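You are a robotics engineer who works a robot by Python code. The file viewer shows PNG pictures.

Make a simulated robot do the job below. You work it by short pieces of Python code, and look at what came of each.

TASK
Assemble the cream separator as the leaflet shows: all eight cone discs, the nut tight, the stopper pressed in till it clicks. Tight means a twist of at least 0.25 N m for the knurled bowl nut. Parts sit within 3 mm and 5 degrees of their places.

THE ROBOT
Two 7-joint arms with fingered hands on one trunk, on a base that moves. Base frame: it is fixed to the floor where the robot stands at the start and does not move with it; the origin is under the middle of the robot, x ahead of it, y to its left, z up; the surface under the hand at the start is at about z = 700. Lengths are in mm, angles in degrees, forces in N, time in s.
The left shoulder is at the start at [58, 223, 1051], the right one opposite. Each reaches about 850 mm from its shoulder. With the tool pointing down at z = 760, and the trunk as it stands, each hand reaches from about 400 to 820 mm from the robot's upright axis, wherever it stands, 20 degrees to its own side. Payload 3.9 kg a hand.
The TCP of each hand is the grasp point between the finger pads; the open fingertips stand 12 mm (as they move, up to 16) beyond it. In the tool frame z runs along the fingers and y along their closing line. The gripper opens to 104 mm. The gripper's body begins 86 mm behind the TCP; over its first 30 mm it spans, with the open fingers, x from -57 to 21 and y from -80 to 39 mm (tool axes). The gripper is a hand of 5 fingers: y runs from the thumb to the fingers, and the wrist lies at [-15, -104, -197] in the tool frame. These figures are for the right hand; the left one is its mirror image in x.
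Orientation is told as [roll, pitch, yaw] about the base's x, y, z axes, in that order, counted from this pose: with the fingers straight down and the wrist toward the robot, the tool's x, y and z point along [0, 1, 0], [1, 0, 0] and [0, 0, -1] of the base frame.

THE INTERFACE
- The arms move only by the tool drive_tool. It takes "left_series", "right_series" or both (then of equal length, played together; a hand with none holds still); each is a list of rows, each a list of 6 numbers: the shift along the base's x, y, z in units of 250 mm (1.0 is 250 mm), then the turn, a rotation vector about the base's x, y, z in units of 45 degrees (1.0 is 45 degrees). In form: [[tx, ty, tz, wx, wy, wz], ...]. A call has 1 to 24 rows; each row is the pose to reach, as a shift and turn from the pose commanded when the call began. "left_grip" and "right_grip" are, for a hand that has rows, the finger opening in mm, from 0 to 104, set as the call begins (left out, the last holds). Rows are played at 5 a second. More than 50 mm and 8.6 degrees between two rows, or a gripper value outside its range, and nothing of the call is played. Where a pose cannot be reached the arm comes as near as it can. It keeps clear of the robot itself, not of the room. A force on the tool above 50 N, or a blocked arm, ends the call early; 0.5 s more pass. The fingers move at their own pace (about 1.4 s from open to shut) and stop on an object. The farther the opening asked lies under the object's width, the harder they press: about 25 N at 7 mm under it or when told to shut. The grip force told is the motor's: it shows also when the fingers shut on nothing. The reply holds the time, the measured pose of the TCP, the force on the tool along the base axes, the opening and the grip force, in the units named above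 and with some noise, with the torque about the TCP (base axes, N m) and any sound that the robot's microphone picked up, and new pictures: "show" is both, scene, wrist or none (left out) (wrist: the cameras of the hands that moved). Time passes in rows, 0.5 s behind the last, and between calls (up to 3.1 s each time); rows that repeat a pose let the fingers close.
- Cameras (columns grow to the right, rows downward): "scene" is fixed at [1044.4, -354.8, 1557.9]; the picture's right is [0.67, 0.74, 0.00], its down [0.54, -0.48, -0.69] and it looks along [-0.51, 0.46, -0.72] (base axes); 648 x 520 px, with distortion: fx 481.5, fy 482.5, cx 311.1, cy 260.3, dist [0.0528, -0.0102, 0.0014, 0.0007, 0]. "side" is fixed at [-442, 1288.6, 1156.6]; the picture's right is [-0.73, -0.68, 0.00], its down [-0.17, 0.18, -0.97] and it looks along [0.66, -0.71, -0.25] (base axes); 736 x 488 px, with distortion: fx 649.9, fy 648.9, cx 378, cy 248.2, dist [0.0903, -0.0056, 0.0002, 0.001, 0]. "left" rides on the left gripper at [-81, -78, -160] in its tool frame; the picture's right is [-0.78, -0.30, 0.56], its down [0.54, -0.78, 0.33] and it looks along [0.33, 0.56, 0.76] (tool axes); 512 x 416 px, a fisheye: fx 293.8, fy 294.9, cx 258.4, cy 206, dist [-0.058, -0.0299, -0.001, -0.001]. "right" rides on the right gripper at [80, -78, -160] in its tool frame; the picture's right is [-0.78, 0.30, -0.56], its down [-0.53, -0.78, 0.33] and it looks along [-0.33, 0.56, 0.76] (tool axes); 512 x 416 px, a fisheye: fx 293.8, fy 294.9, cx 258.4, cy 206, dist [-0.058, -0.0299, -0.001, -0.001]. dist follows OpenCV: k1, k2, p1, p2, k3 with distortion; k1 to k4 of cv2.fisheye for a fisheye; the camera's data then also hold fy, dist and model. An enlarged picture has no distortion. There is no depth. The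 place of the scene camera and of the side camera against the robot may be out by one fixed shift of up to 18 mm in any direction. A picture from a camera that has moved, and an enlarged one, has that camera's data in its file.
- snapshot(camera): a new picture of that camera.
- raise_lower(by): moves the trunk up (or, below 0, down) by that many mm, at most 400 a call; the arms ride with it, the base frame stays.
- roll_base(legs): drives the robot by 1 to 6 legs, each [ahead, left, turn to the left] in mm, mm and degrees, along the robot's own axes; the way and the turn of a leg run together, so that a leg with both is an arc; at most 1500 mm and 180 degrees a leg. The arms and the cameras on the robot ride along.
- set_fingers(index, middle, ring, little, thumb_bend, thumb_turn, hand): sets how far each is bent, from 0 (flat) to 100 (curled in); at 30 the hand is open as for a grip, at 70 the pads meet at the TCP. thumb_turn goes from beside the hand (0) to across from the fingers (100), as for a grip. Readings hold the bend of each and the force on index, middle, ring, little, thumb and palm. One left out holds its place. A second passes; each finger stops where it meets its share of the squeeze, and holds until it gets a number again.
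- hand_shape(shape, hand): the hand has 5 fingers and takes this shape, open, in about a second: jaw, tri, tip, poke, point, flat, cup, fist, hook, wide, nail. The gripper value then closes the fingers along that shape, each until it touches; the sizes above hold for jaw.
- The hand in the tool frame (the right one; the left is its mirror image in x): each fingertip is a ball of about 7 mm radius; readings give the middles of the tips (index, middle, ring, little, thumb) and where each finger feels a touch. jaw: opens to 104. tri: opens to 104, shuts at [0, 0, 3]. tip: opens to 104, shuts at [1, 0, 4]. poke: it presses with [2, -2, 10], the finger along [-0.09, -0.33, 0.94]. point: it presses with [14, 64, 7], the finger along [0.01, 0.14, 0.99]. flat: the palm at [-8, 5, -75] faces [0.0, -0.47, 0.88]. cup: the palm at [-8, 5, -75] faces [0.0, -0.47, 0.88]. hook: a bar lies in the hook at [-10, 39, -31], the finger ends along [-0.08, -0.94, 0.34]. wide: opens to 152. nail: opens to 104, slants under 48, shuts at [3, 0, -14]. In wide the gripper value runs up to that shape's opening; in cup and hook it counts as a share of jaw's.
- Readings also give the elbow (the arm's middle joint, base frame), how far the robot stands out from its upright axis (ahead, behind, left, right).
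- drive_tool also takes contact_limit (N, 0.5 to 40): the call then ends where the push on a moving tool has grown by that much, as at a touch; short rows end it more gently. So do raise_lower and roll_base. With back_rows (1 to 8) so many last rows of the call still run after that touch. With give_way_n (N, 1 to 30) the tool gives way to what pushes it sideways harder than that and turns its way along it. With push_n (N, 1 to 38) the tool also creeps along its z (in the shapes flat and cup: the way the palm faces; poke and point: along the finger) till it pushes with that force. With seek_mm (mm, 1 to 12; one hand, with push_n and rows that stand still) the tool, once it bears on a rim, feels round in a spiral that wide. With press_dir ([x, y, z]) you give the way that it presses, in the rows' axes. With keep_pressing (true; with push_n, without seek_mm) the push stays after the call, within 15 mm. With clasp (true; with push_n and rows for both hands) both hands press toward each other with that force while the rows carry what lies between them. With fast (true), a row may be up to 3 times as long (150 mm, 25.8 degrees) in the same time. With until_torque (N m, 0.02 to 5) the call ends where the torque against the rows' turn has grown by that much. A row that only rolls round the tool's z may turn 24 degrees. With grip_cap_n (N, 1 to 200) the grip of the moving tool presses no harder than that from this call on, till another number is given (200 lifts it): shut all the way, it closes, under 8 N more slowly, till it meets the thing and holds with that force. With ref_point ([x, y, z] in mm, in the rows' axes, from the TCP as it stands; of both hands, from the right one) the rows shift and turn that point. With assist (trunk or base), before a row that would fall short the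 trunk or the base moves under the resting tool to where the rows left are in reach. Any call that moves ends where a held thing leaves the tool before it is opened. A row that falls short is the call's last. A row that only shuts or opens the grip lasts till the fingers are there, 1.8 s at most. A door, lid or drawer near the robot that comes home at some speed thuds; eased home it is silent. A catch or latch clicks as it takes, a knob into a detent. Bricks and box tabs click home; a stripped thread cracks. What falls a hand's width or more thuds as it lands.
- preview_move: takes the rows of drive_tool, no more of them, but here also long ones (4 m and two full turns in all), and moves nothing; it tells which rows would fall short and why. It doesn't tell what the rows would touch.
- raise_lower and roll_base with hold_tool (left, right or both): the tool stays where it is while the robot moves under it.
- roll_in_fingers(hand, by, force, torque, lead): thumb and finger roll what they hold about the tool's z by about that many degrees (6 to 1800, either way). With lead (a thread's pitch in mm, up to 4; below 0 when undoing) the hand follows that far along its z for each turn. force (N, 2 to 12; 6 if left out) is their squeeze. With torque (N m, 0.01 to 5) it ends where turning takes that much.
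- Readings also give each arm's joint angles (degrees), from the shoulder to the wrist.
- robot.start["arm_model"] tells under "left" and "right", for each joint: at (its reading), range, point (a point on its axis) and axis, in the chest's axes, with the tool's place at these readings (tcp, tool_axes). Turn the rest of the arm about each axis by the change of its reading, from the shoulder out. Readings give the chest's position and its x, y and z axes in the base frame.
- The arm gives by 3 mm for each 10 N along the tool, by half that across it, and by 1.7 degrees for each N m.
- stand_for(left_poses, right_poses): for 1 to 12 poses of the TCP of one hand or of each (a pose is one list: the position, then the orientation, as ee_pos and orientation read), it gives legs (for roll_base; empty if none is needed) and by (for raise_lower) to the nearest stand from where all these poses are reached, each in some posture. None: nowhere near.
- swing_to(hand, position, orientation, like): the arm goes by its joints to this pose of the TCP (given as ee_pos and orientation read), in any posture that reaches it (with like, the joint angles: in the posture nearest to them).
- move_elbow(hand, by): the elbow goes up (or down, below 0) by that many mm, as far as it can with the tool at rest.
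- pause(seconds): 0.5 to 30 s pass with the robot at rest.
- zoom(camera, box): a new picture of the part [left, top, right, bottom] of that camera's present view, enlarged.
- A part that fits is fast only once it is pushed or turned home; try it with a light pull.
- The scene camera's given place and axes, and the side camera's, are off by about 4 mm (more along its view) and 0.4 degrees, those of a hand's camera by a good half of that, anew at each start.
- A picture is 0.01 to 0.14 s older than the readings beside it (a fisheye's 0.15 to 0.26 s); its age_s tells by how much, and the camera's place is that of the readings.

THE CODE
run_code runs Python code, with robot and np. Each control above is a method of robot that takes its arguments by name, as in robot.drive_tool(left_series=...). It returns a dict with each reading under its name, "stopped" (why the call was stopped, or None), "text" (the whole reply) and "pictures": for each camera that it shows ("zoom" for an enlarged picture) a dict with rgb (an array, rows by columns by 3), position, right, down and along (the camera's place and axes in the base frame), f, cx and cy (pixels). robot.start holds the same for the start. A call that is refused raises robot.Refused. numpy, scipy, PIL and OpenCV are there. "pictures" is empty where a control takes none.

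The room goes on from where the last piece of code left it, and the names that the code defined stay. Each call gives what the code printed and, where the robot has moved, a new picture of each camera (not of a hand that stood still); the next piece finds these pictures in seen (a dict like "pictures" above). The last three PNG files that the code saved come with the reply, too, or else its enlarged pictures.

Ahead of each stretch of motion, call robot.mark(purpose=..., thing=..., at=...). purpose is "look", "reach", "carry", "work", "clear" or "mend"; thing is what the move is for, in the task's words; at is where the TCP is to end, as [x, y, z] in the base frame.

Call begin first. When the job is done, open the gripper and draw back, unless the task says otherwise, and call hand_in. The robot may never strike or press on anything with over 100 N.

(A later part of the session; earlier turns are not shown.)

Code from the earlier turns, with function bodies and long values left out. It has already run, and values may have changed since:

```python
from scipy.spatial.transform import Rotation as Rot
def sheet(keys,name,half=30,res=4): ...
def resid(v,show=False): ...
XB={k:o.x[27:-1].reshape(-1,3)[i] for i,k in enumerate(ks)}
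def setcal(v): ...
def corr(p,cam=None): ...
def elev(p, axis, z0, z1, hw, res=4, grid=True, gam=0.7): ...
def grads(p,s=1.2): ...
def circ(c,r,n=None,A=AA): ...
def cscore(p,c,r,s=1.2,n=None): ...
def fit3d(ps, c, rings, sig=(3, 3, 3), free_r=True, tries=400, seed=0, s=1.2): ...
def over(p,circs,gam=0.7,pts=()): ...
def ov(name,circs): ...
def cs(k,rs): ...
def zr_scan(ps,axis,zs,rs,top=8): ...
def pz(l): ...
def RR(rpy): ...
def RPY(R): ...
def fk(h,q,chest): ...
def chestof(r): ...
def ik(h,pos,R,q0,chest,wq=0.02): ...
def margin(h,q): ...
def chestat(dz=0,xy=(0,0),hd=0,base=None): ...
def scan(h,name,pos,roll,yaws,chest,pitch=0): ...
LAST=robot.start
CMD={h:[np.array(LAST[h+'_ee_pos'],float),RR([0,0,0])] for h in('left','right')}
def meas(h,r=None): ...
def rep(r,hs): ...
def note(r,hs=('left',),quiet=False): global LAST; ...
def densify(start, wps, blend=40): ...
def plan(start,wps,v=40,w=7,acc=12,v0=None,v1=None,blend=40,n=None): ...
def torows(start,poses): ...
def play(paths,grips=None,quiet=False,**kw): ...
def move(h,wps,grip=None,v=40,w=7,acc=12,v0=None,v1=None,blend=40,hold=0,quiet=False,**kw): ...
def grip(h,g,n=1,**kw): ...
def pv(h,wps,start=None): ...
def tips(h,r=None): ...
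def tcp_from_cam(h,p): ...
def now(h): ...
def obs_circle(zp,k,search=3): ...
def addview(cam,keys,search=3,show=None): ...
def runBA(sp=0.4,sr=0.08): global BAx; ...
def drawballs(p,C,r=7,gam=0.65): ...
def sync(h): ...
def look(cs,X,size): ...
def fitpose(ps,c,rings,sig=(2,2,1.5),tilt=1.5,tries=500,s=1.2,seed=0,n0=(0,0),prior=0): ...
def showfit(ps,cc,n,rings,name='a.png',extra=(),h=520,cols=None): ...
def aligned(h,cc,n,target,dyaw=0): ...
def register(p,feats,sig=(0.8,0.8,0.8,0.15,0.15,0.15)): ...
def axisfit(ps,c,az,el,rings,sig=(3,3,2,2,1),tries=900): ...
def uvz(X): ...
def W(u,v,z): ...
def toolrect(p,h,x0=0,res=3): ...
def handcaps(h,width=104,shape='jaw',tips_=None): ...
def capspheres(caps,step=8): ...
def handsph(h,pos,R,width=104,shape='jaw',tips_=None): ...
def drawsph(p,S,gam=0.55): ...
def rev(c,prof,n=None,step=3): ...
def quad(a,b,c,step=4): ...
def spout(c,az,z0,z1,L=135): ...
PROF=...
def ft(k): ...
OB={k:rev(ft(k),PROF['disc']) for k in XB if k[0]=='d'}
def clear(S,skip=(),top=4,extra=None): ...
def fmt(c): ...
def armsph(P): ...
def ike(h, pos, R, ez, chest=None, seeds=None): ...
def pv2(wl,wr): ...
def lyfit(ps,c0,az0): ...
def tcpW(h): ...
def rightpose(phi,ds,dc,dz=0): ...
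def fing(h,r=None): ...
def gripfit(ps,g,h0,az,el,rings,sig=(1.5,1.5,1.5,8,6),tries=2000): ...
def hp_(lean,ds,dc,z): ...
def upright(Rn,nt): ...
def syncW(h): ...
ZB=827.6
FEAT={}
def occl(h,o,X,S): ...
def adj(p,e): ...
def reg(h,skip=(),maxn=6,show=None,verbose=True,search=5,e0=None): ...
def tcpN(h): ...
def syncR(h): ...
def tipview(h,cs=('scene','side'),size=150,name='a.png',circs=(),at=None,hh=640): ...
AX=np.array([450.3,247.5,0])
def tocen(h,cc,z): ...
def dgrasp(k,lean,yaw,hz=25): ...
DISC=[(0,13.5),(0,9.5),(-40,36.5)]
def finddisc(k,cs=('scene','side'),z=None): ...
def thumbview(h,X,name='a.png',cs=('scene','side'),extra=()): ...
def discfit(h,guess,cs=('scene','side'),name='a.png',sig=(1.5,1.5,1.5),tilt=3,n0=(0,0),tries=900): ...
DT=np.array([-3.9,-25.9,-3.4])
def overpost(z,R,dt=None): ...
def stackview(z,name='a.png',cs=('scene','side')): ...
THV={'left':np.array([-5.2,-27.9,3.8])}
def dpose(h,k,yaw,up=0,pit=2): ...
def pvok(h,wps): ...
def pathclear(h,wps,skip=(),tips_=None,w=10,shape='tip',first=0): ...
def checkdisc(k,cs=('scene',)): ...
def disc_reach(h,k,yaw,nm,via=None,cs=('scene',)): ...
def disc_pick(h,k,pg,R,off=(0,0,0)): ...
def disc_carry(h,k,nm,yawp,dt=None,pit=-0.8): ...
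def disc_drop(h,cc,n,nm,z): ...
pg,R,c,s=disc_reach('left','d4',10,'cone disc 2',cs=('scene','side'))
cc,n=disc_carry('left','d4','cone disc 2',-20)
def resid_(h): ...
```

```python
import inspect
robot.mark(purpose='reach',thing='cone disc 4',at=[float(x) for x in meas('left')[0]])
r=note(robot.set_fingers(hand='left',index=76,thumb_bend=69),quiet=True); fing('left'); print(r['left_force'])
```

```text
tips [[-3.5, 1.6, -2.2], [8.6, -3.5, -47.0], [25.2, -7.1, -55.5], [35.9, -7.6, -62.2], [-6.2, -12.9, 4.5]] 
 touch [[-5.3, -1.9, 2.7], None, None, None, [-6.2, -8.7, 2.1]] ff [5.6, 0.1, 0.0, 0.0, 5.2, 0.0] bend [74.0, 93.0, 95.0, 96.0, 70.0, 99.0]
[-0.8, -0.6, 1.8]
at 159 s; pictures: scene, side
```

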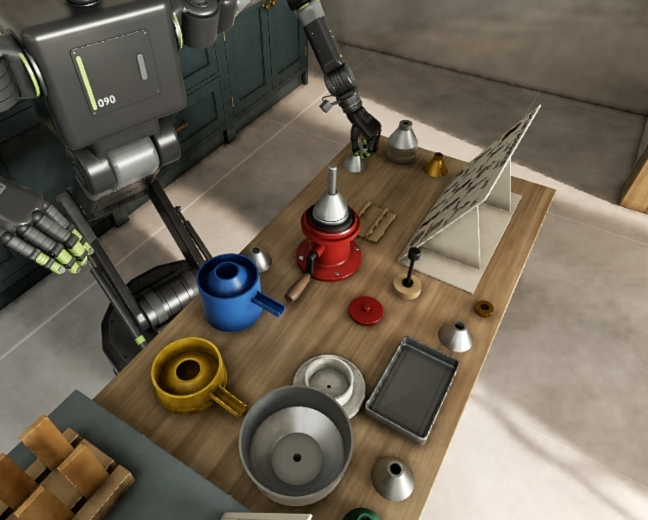

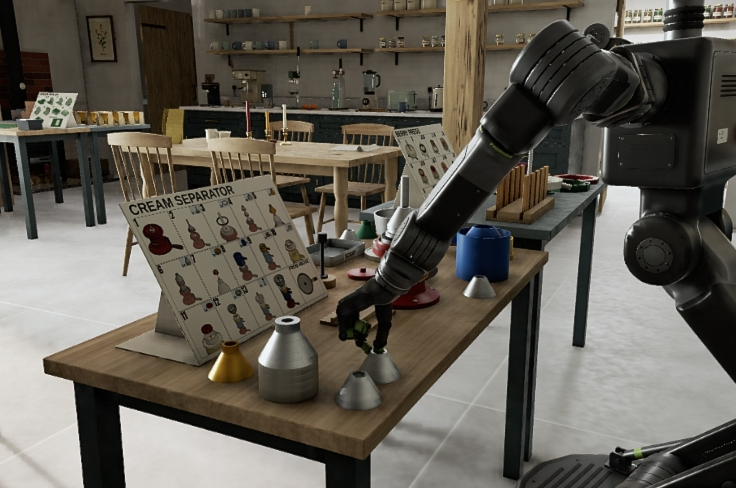

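```python
p,R=meas('left'); print(p,RPY(R) if callable(RPY) else RPY)
cc,n=discfit('left',p+R@np.array([-6,-18,-3.4]),sig=(3,3,1),tilt=3); print(cc,n,cc-XB['d2'])
```

```text
[240.7 583.9 737.4] [ 0.   1.8 15.1]
fit [221.24, 573.59, 740.32] tilt [0.41, -0.05] score 2.38
top in tool [ -4.9 -21.6  -2.2] axis in tool [-0.003, -0.025, -1.0]
[221.2 573.6 740.3] [ 0. -0.  1.] [8.4 3.6 0. ]
at 159 s; pictures: a.png
```

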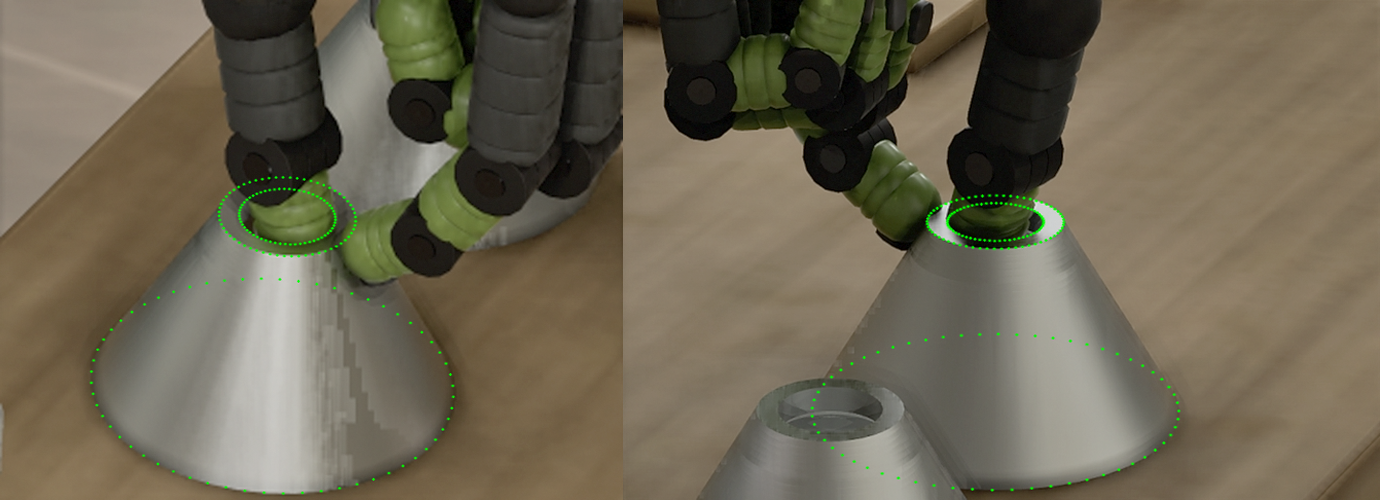

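```python
dt=np.array([-4.9,-21.6,-2.6])
cc,n=disc_carry('left','d2','cone disc 4',-20,dt=dt); print(cc-np.r_[AX[:2],0],n); fing('left')
```

```text
None [4.1, 0.1, 0.0, 0.0, 4.3, 0.0] [54.9, 54.5, -32.3, 118.1, 62.8, -87.3, 25.5]
fit [451.69, 247.14, 997.42] tilt [1.57, 2.63] score 1.75
top in tool [ -4.6 -19.7  -1.4] axis in tool [0.056, 0.026, -0.998]
[  1.4  -0.4 997.4] [0. 0. 1.]
 tips [[-3.5, 1.6, -2.2], [8.6, -3.5, -47.0], [25.2, -7.1, -55.5], [35.9, -7.6, -62.2], [-5.9, -12.4, 5.0]] 
 touch [[-5.0, -1.6, 1.0], None, None, None, [-6.1, -6.6, 2.9]] ff [4.1, 0.1, 0.0, 0.0, 4.3, 0.0] bend [73.0, 93.0, 95.0, 96.0, 70.0, 98.0]
at 165 s; pictures: scene, left, side, a.png
```

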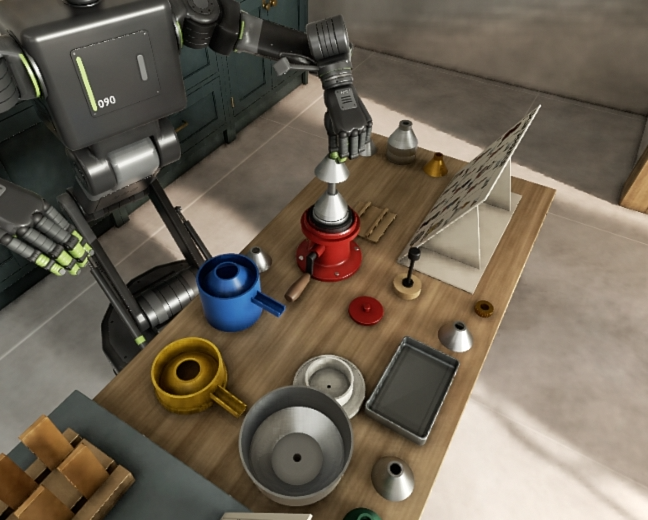

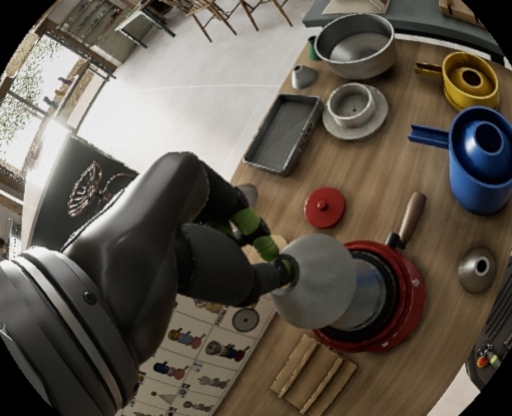

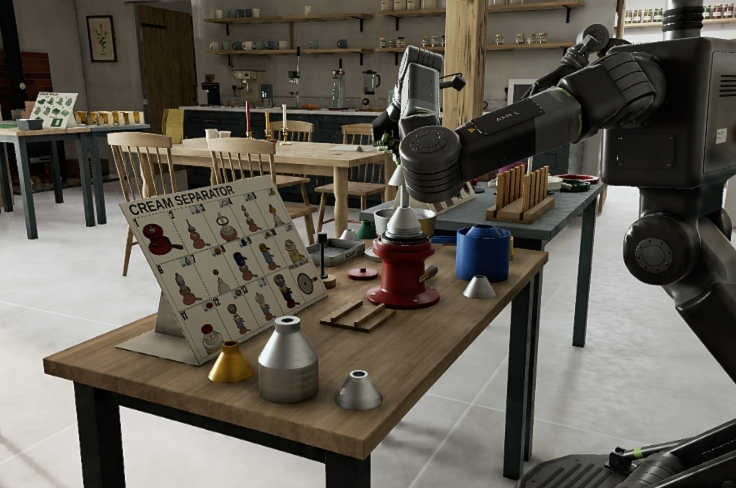

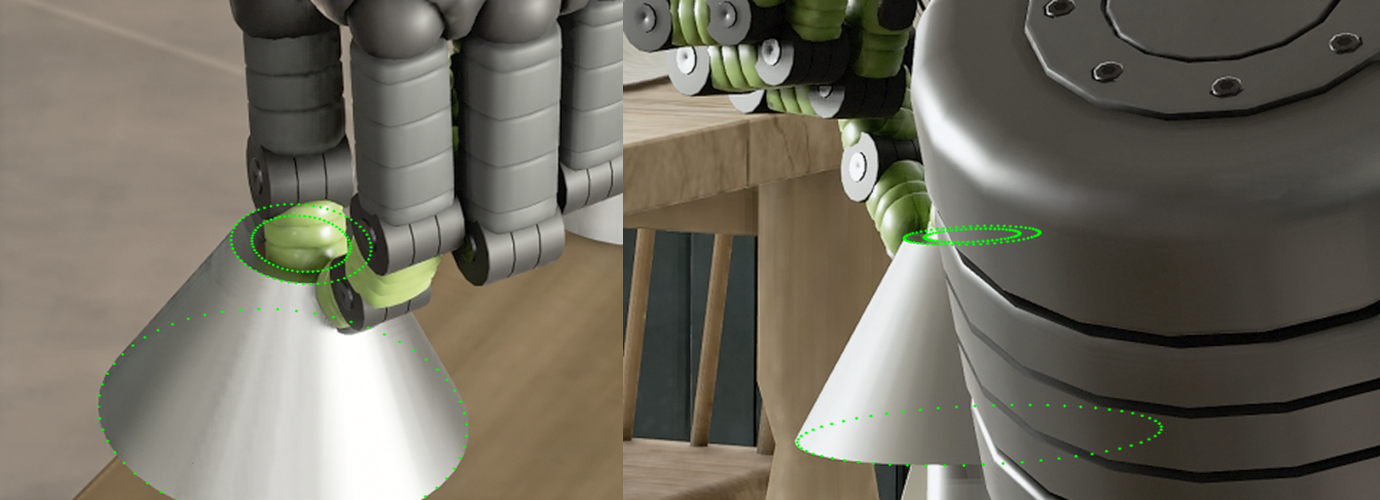

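```python
c=disc_drop('left',cc,n,'cone disc 4',911.8); print(c); fing('left')
```

```text
None [0.3, -0.3, -0.5]
[0.0, 0.0, 0.0, 0.0, 0.0, 0.0] [-5.7, -24.3, 3.1] []
fit [450.08, 246.87, 911.72] tilt [0.21, -0.26] score 2.78
[450.1 246.9 911.7]
 tips [[-3.5, 1.6, -2.2], [8.6, -3.5, -47.0], [25.2, -7.1, -55.5], [35.9, -7.6, -62.2], [-5.7, -24.3, 3.1]] 
 touch None ff [0.0, 0.0, 0.0, 0.0, 0.0, 0.0] bend [73.0, 93.0, 95.0, 96.0, 58.0, 98.0]
at 167 s; pictures: scene, left, side, b.png
```

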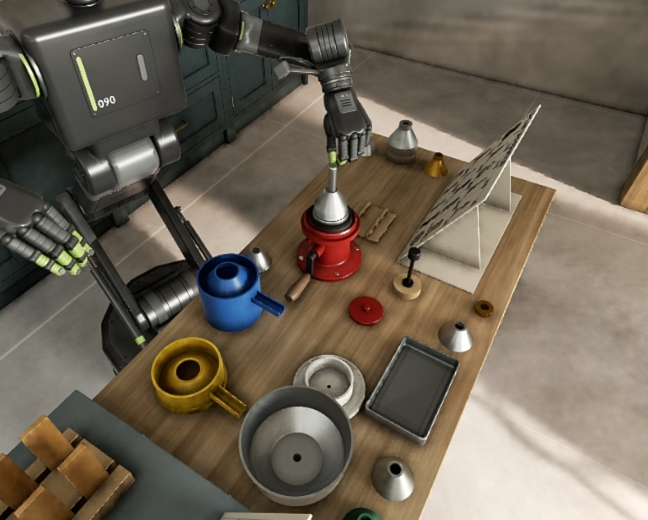

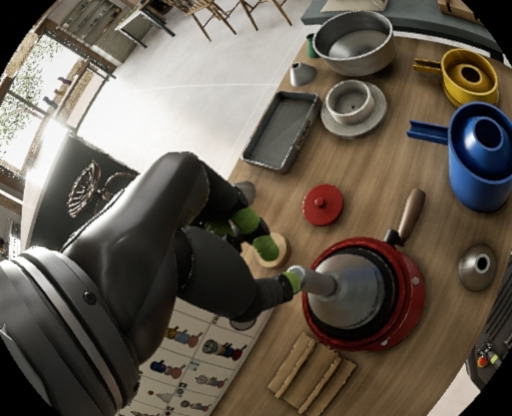

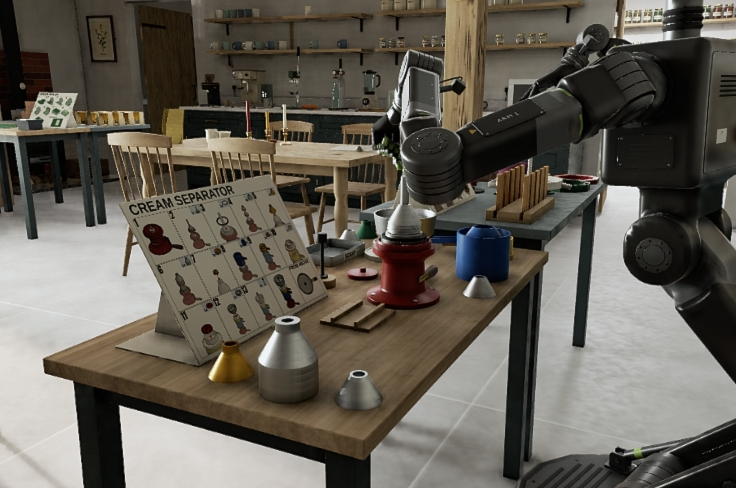

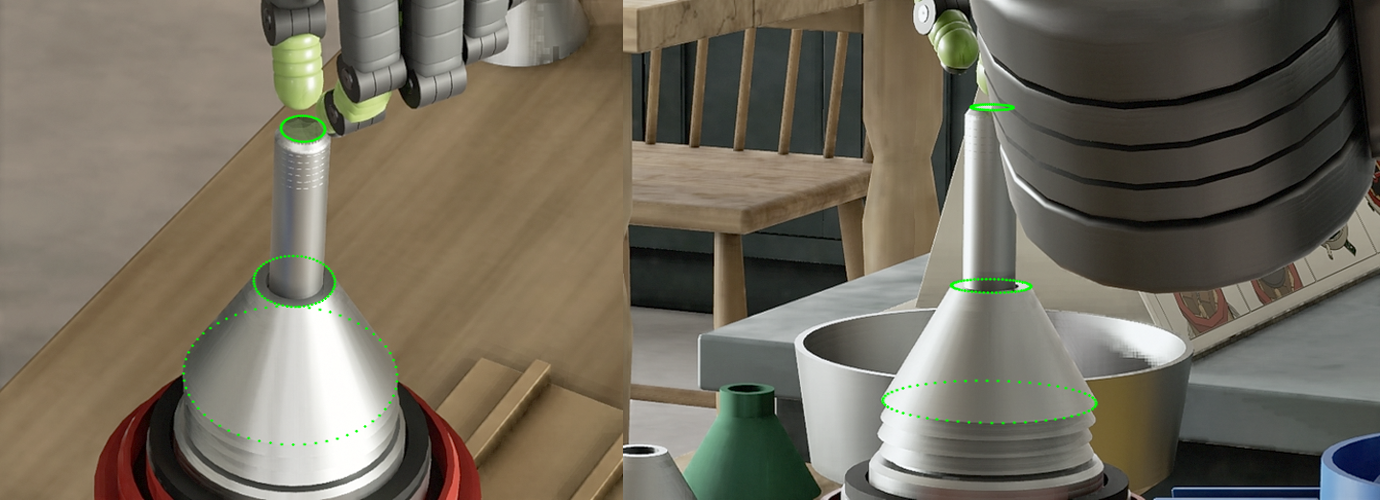

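```python
r=note(robot.set_fingers(hand='left',index=76,thumb_bend=59),quiet=True); fing('left')
for yaw in (-15,-5,5,15):
    pg,R=dpose('left','d1',yaw)
    S=handsph('left',pg,R,None,None,np.array(LAST['left_fingertips'])) if False else None
print(THV)
```

```text
tips [[-5.7, -6.0, -5.1], [8.6, -3.5, -47.0], [25.2, -7.1, -55.5], [35.9, -7.6, -62.2], [-5.9, -23.0, 3.7]] 
 touch None ff [0.0, 0.1, 0.1, 0.1, 0.0, 0.0] bend [76.0, 93.0, 95.0, 96.0, 59.0, 98.0]
{'left': array([ -5.2, -27.9,   3.8])}
at 168 s; pictures: scene, left, side
```

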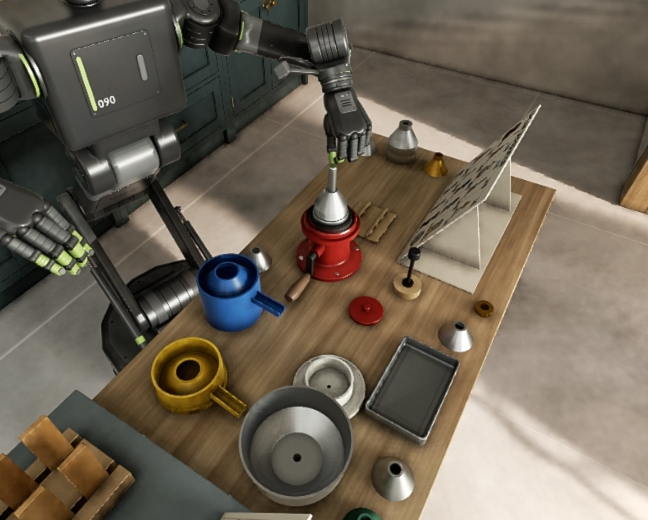

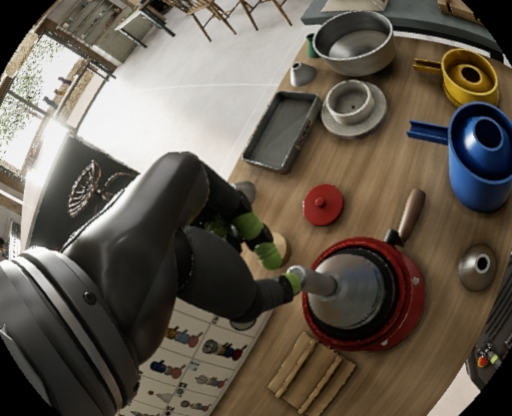

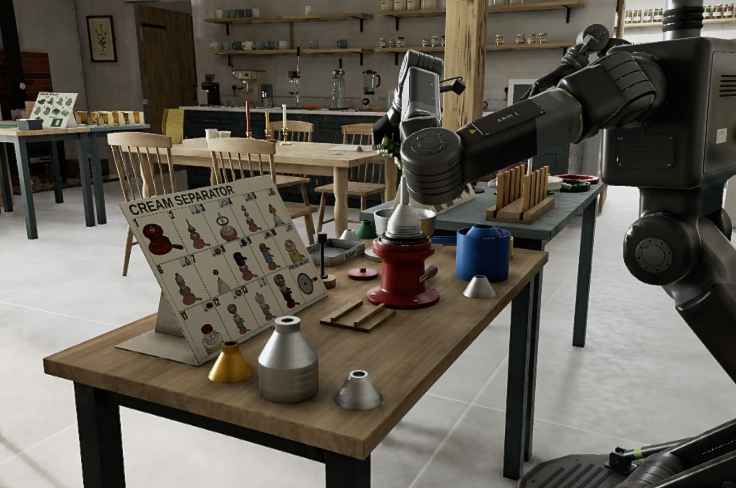

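```python
T=np.array(LAST['left_fingertips'])
for yaw in (-25,-15,-5,5,15):
    pg,R=dpose('left','d1',yaw)
    print(yaw,fmt(clear(handsph('left',pg,R,10,'tip',T),['d1'],2)))
pg,R,c,s=disc_reach('left','d1',-8,'cone disc 5',cs=('scene','side'))
thumbview('left',XB['d1'],'a.png')
```

```text
-25 hood:11 table:26
-15 hood:9 table:26
-5 hood:11 table:26
5 hood:12 table:26
15 hood:8 table:26
disc seen [-0.1  0.1  0. ] 3.24
clear (19.9, 'hood', 39)
  resid read [-1.5  1.4  0.4] cam [-1.9  2.1 -0.6]
at hover: disc seen [-0.1  0.1  0. ] 4.74 resid [-1.2  1.2 -0.1] q [88.3, 109.2, -125.7, 79.2, 148.0, -32.4, -79.2]
thumb centre by reading [185.  658.6 754.7] minus hole [ 0.6  1.2 14.3]
at 172 s; pictures: scene, left, side, a.png
```

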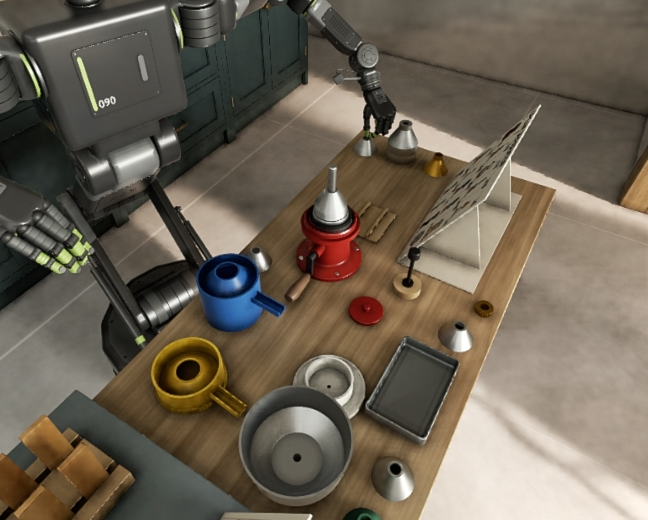

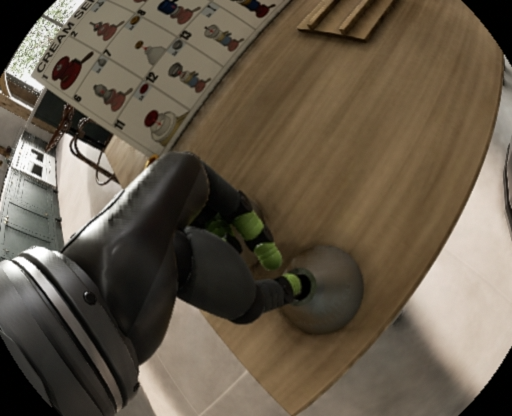

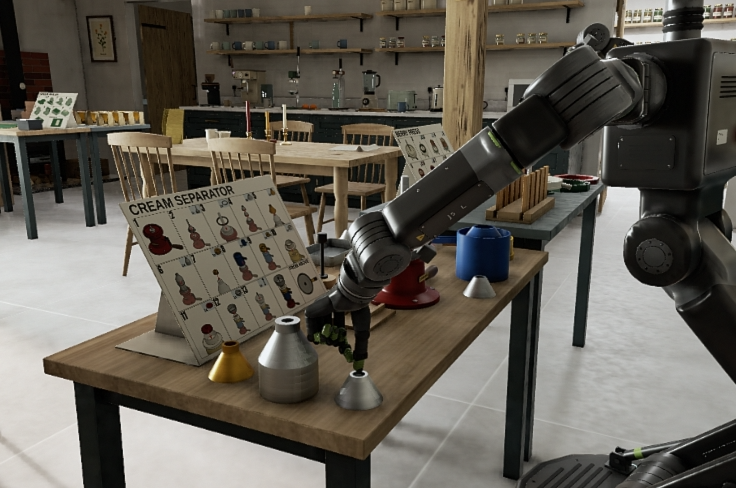

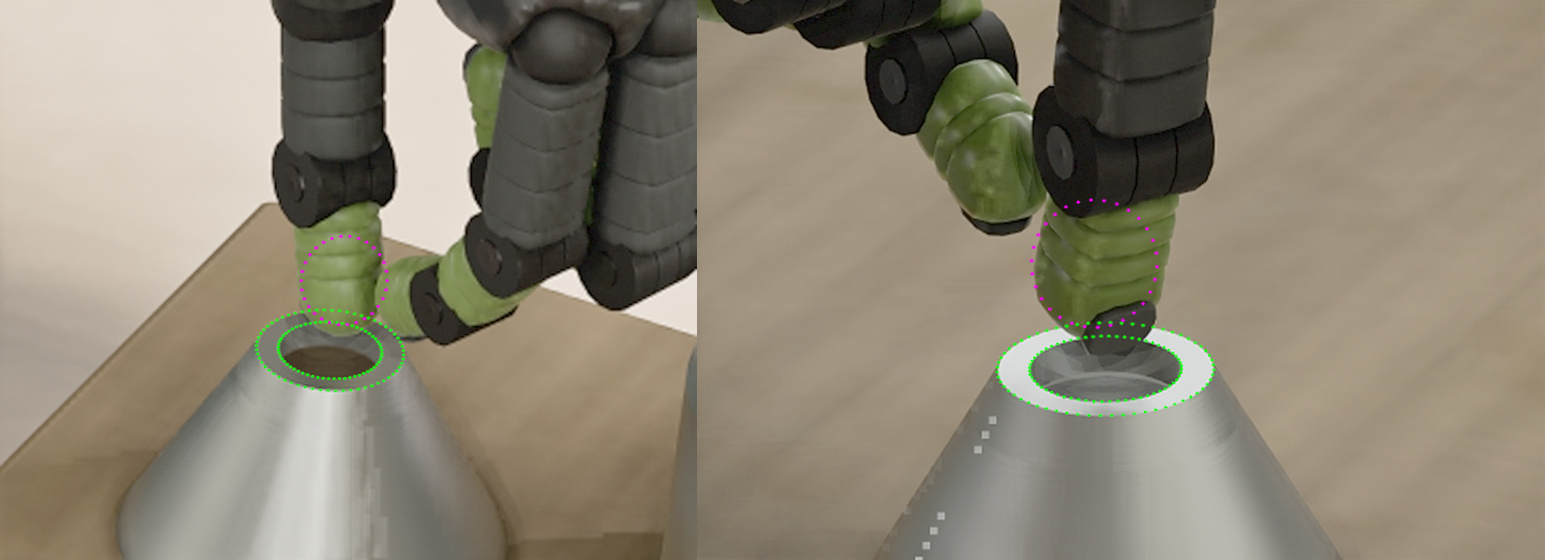

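```python
def disc_pick(h,k,pg,R,off=(0,0,0)):
    d=-resid_(h)+np.array(off,float)
    r=move(h,[(pg+d+[0,0,13],R,2),(pg+d,R)],v=5,acc=3,v0=4,v1=2,contact_limit=3,quiet=True)
    print('in hole',meas(h)[0]-pg,r['stopped'],r[h+'_force']); assert not r['stopped']
    r=note(robot.set_fingers(hand=h,thumb_bend=68,index=76),quiet=True); fing(h)
    assert min(r[h+'_finger forces'][0],r[h+'_finger forces'][4])>2.0
def dt_now(h):
    T=np.array(LAST[h+'_fingertips']); sg=1 if h=='left' else -1
    return np.array([-4.3*sg,T[4][1]-7.6,-2.8])
disc_pick('left','d1',pg,R)
print(dt_now('left'))
cc,n=disc_carry('left','d1','cone disc 5',-20,dt=dt_now('left')); print(cc-np.r_[AX[:2],0],n); fing('left')
```

```text
resid read [-1.5  1.4  0.4] cam [-1.9  2.1 -0.6]
in hole [-0.3 -0.2 -1.6] None [-0.4, -0.5, 0.2]
 tips [[-5.3, -4.5, -4.9], [8.6, -3.5, -47.0], [25.2, -7.1, -55.5], [35.9, -7.6, -62.2], [-5.2, -19.3, 4.2]] 
 touch [[-2.0, -6.8, 1.8], None, None, None, [-4.7, -14.1, 1.5]] ff [5.1, 0.1, 0.0, 0.0, 4.3, 0.0] bend [75.0, 93.0, 95.0, 96.0, 68.0, 99.0]
[ -4.3 -26.9  -2.8]
None [4.1, 0.0, 0.0, 0.0, 4.5, 0.1] [56.1, 54.5, -34.0, 117.2, 63.1, -86.5, 25.7]
fit [450.82, 246.31, 997.55] tilt [1.6, 0.9] score 1.82
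top in tool [ -6.2 -24.4  -3.4] axis in tool [0.023, 0.033, -0.999]
[  0.5  -1.2 997.5] [0. 0. 1.]
 tips [[-4.1, -4.3, -5.4], [8.6, -3.5, -47.0], [25.2, -7.1, -55.5], [35.9, -7.6, -62.2], [-5.5, -17.9, 3.8]] 
 touch [[-3.5, -7.7, 0.3], None, None, None, [-4.3, -12.2, 0.8]] ff [4.1, 0.0, 0.0, 0.0, 4.5, 0.1] bend [75.0, 93.0, 95.0, 96.0, 68.0, 98.0]
at 181 s; pictures: scene, left, side, a.png
```

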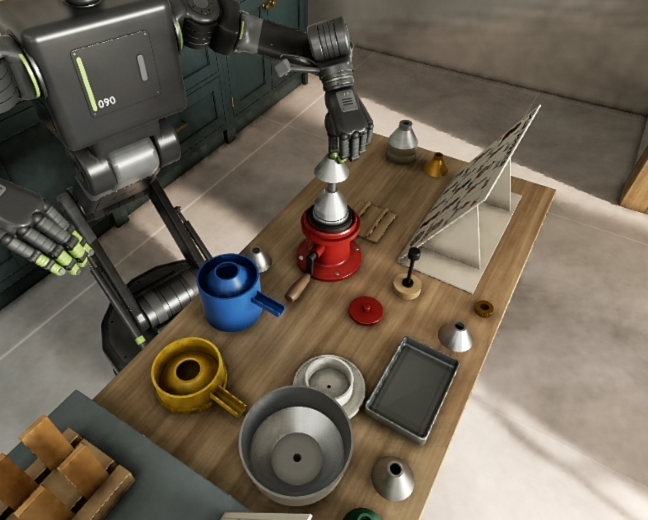

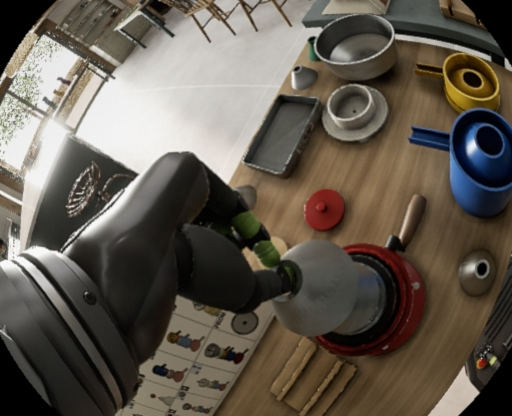

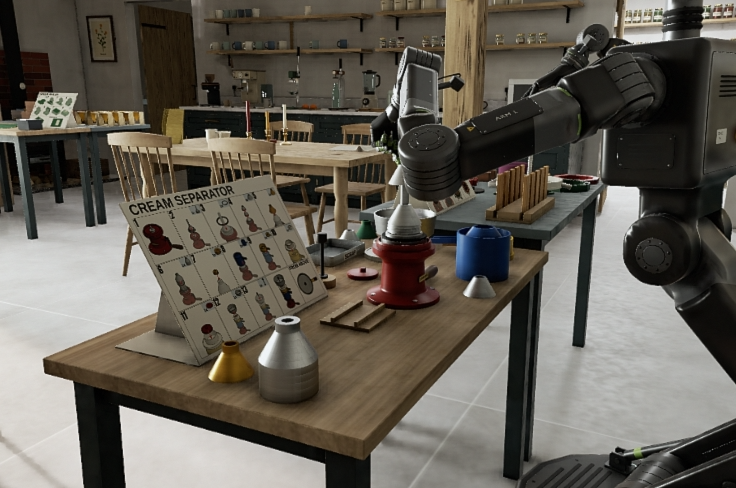

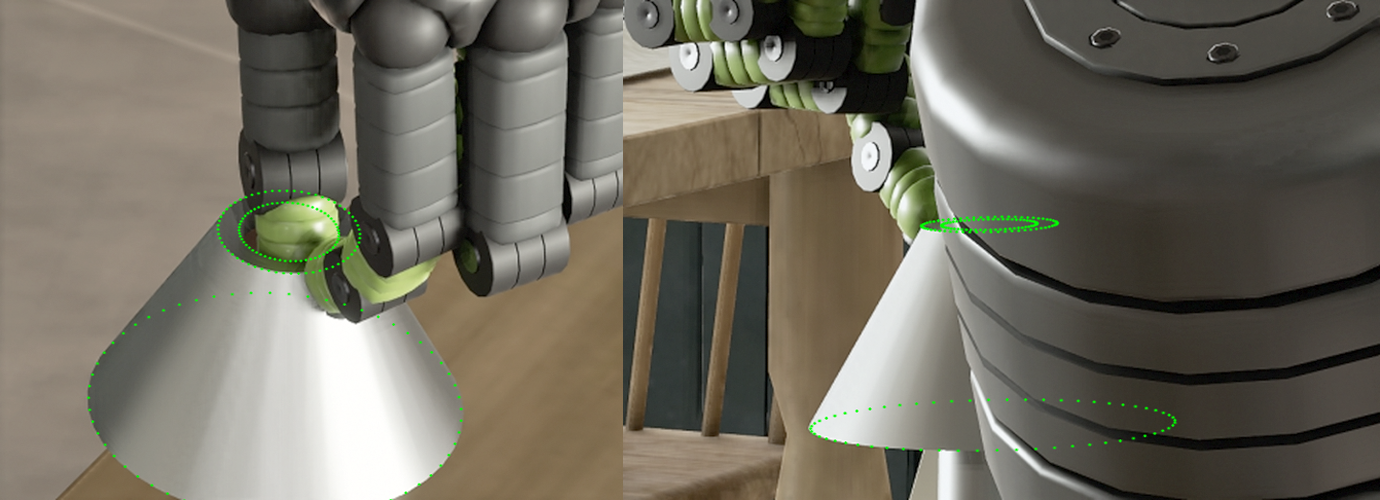

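```python
c=disc_drop('left',cc,n,'cone disc 5',917.8); print(c); fing('left')
print(list(OB)); print(PROF)
T=np.array(LAST['left_fingertips'])
for yaw in (-60,-45,-30,-15,0):
    pg,R=dpose('left','d6',yaw)
    print(yaw,fmt(clear(handsph('left',pg,R,10,'tip',T),['d6'],3)))
```

```text
None [-0.2, -0.2, 0.4]
[0.0, 0.0, 0.1, 0.0, 0.0, 0.0] [-5.6, -23.8, 3.3] []
fit [450.26, 247.37, 917.71] tilt [0.16, -0.23] score 2.77
[450.3 247.4 917.7]
 tips [[-4.1, -4.3, -5.4], [8.6, -3.5, -47.0], [25.2, -7.1, -55.5], [35.9, -7.6, -62.2], [-5.6, -23.8, 3.3]] 
 touch None ff [0.0, 0.0, 0.1, 0.0, 0.0, 0.0] bend [75.0, 93.0, 95.0, 96.0, 58.0, 98.0]
['d6', 'd7', 'd8', 'brass', 'hood', 'blue', 'yellow', 'cham', 'tank', 'stopper', 'nut', 'float', 'stand', 'housing', 'bspout', 'yspout', 'crank', 'leaflet', 'tray', 'green', 'base']
{'disc': [(36.5, 0), (13.5, 40), (9.5, 40)], 'brass': [(36.5, 0), (13.5, 40), (13.5, 52), (9.5, 52)], 'hood': [(45.3, 0), (45.3, 53), (19, 99), (19, 114), (9.5, 114)], 'base': [(0, 0), (50, 0), (50, 12), (40, 12), (40, 22), (33, 22), (13.5, 60), (9, 60), (9, 143), (7, 145), (0, 145)], 'housing': [(82, 0), (82, 8), (50, 22), (46, 85), (69, 108), (69, 119.5), (60.5, 119.5), (60.5, 131), (58, 133.7), (55.4, 133.7), (55.4, 119), (20, 119), (20, 127.4), (5, 127.4), (5, 150), (3, 155.5)], 'blue': [(64.3, 0), (64.3, 110.7), (60.8, 110.7), (60.8, 80), (26.2, 124.6), (22.7, 124.6)], 'yellow': [(69, 0), (69, 14), (65, 14), (65, 55.5), (61, 55.5), (61, 15), (27, 41), (22.6, 41)], 'cham': [(70, 0), (70, 14), (66, 14), (66, 11), (45.7, 11), (45.7, 45), (41.9, 45), (41.9, 11.5), (0, 11.5)], 'tank': [(50, 0), (50, 10), (86, 33), (92.2, 94.3), (89, 94.3), (83, 33), (45, 12), (0, 12)], 'float_': [(38.5, 0), (38.5, 12), (8, 12), (8, 22.7), (0, 22.7)], 'stopper': [(13, 20), (13, 25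), (4.5, 25), (4.5, 105), (13, 105), (13, 127.5), (0, 127.5)], 'stand': [(32, 0), (32, 20), (0, 20)], 'nut': [(19, 0), (19, 14), (9.5, 14)], 'ring': [(48.3, 0), (48.3, 5), (41.3, 5), (41.3, 0)]}
-60 blue:16 table:27 housing:63
-45 blue:17 table:27 housing:58
-30 blue:25 table:27 housing:46
-15 table:27 housing:35 blue:37
0 table:27 housing:29 base:49
at 183 s; pictures: scene, left, side, b.png
```

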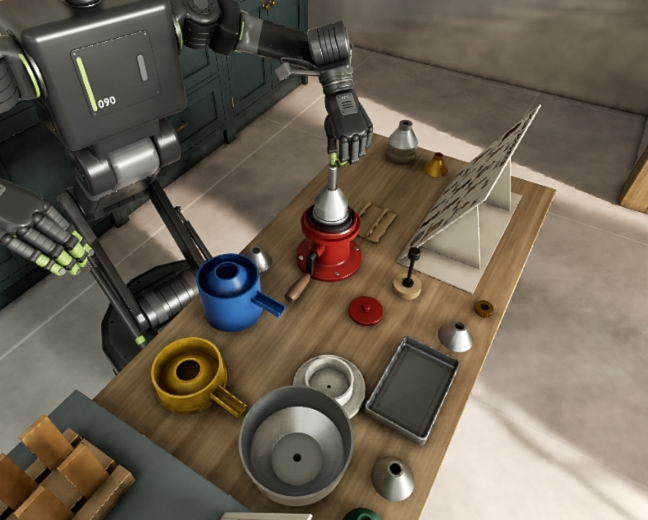

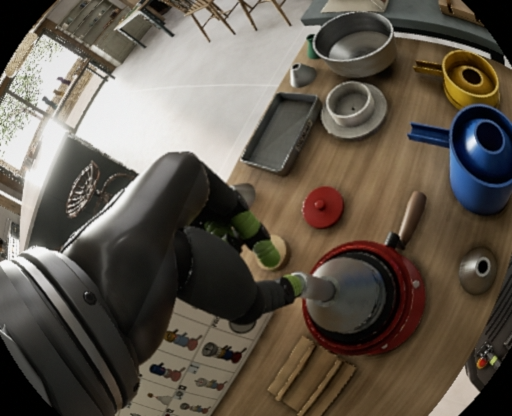

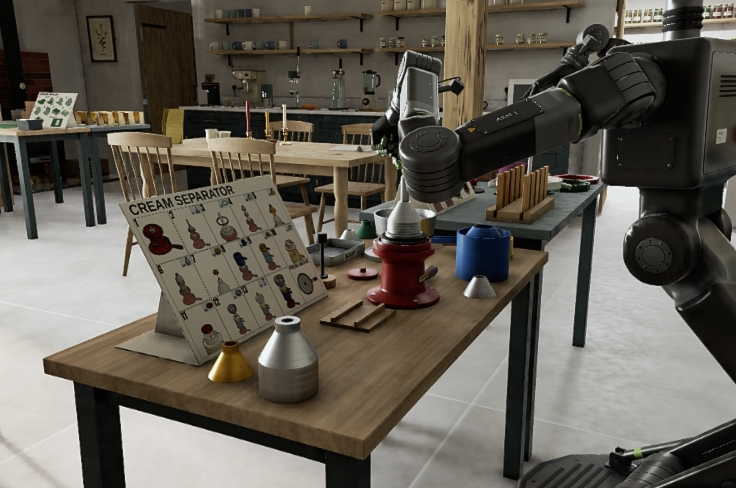

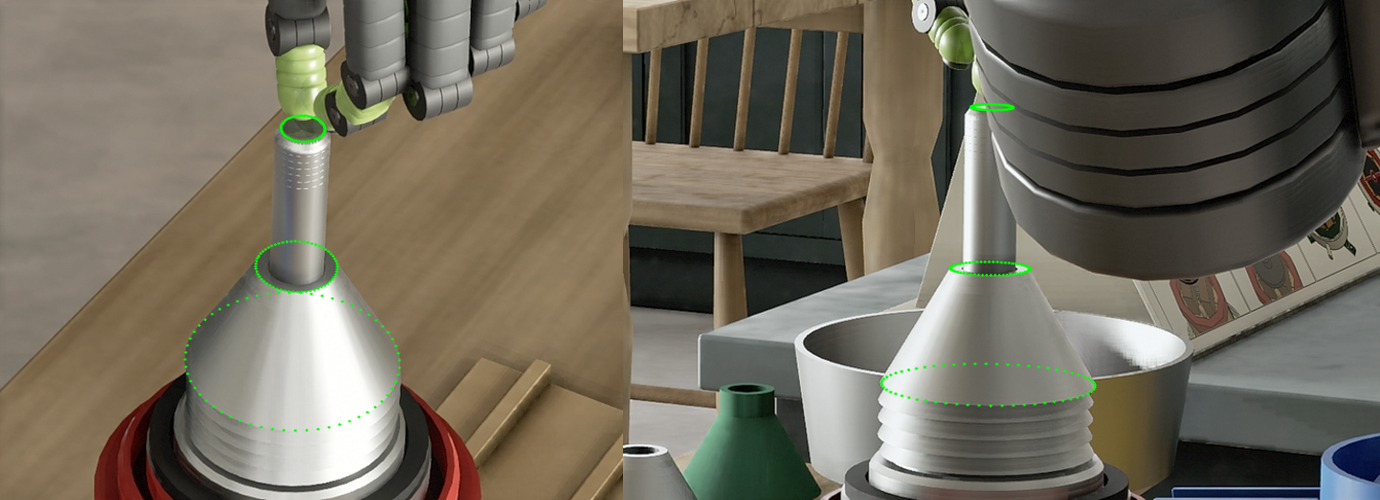

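```python
OB['stack']=rev([AX[0],AX[1],ZB],[(36.5,22),(36.5,68),(13.5,108),(13.5,114),(9,114),(9,145),(0,145)])
p0,Rc=CMD['left']; pg,R=dpose('left','d6',-20)
via=[(p0+[0,0,14]+(pg-p0)*[0.08,0.08,0],Rc,8),(np.r_[pg[:2]+(p0-pg)[:2]*0.15,990],R,70)]
print(LAST['left_elbow'])
pg,R,c,s=disc_reach('left','d6',-20,'cone disc 6',via=via,cs=('scene','side'))
thumbview('left',XB['d6'],'a.png')
```

```text
[189.8, 483.8, 1038.8]
disc seen [0. 0. 0.] 3.89
clear (32.8, 'blue', 24)
  resid read [-1.1  1.1 -2.1] cam [-1.7  0.3 -1.4]
at hover: disc seen [ 0.2 -0.2  0. ] 3.57 resid [-1.   0.5 -1.2] q [32.5, 41.1, -62.5, 124.4, 17.9, -74.6, 50.7]
thumb centre by reading [345.7 106.5 750.7] minus hole [ 1.4  0.6 10.4]
at 186 s; pictures: scene, left, side, a.png
```

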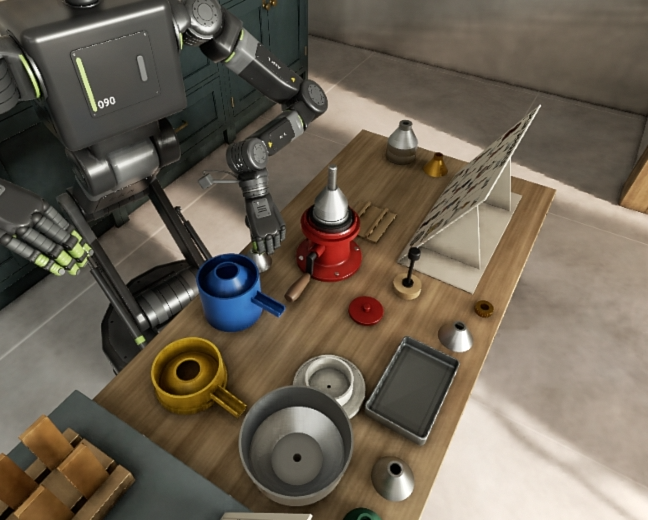

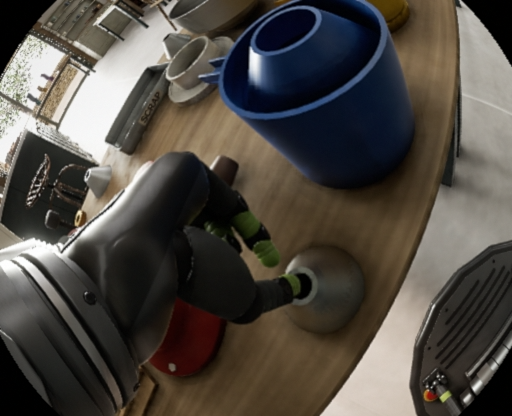

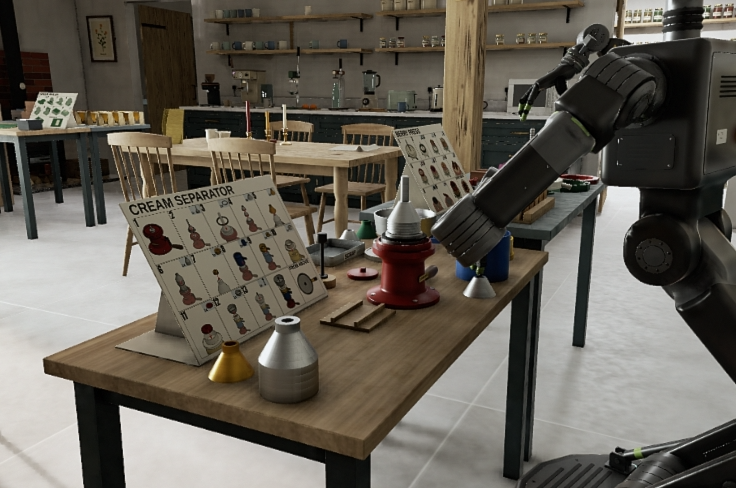

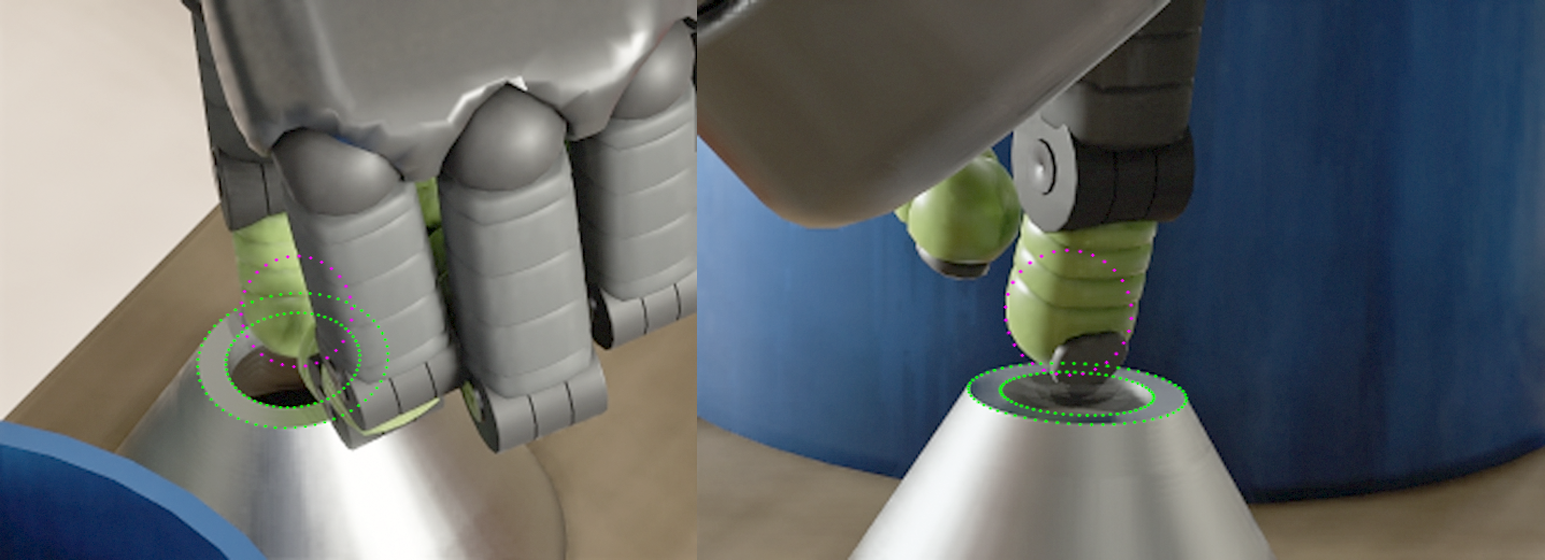

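```python
disc_pick('left','d6',pg,R)
dt=dt_now('left')+[-0.7,1.5,0]
cc,n=disc_carry('left','d6','cone disc 6',-20,dt=dt); print(cc-np.r_[AX[:2],0],n); fing('left')
```

```text
resid read [-1.1  1.1 -2.1] cam [-1.7  0.3 -1.4]
in hole [ 1.1  0.7 -0.3] None [-0.4, -0.6, -0.9]
 tips [[-4.9, -3.4, -4.1], [8.6, -3.5, -47.0], [25.2, -7.1, -55.5], [35.9, -7.6, -62.2], [-4.8, -19.1, 3.9]] 
 touch [[-7.2, -5.4, 3.0], None, None, None, [-5.8, -13.2, 2.7]] ff [5.0, 0.1, 0.1, 0.0, 4.8, 0.1] bend [75.0, 93.0, 95.0, 96.0, 66.0, 98.0]
None [4.7, 0.0, 0.0, 0.0, 3.4, 0.1] [58.7, 56.5, -37.4, 117.4, 64.4, -84.5, 26.6]
fit [450.47, 244.91, 1000.55] tilt [2.88, -3.12] score 0.87
top in tool [ -8.6 -23.4  -5. ] axis in tool [-0.03, 0.081, -0.996]
[   0.2   -2.6 1000.6] [ 0.1 -0.1  1. ]
 tips [[-5.7, -3.9, -5.1], [8.6, -3.5, -47.0], [25.2, -7.1, -55.5], [35.9, -7.6, -62.2], [-5.4, -18.1, 5.0]] 
 touch [[-6.8, -7.2, 0.8], None, None, None, [-6.0, -12.8, -0.1]] ff [4.7, 0.0, 0.0, 0.0, 3.4, 0.1] bend [75.0, 93.0, 95.0, 96.0, 69.0, 98.0]
at 192 s; pictures: scene, left, side, a.png
```

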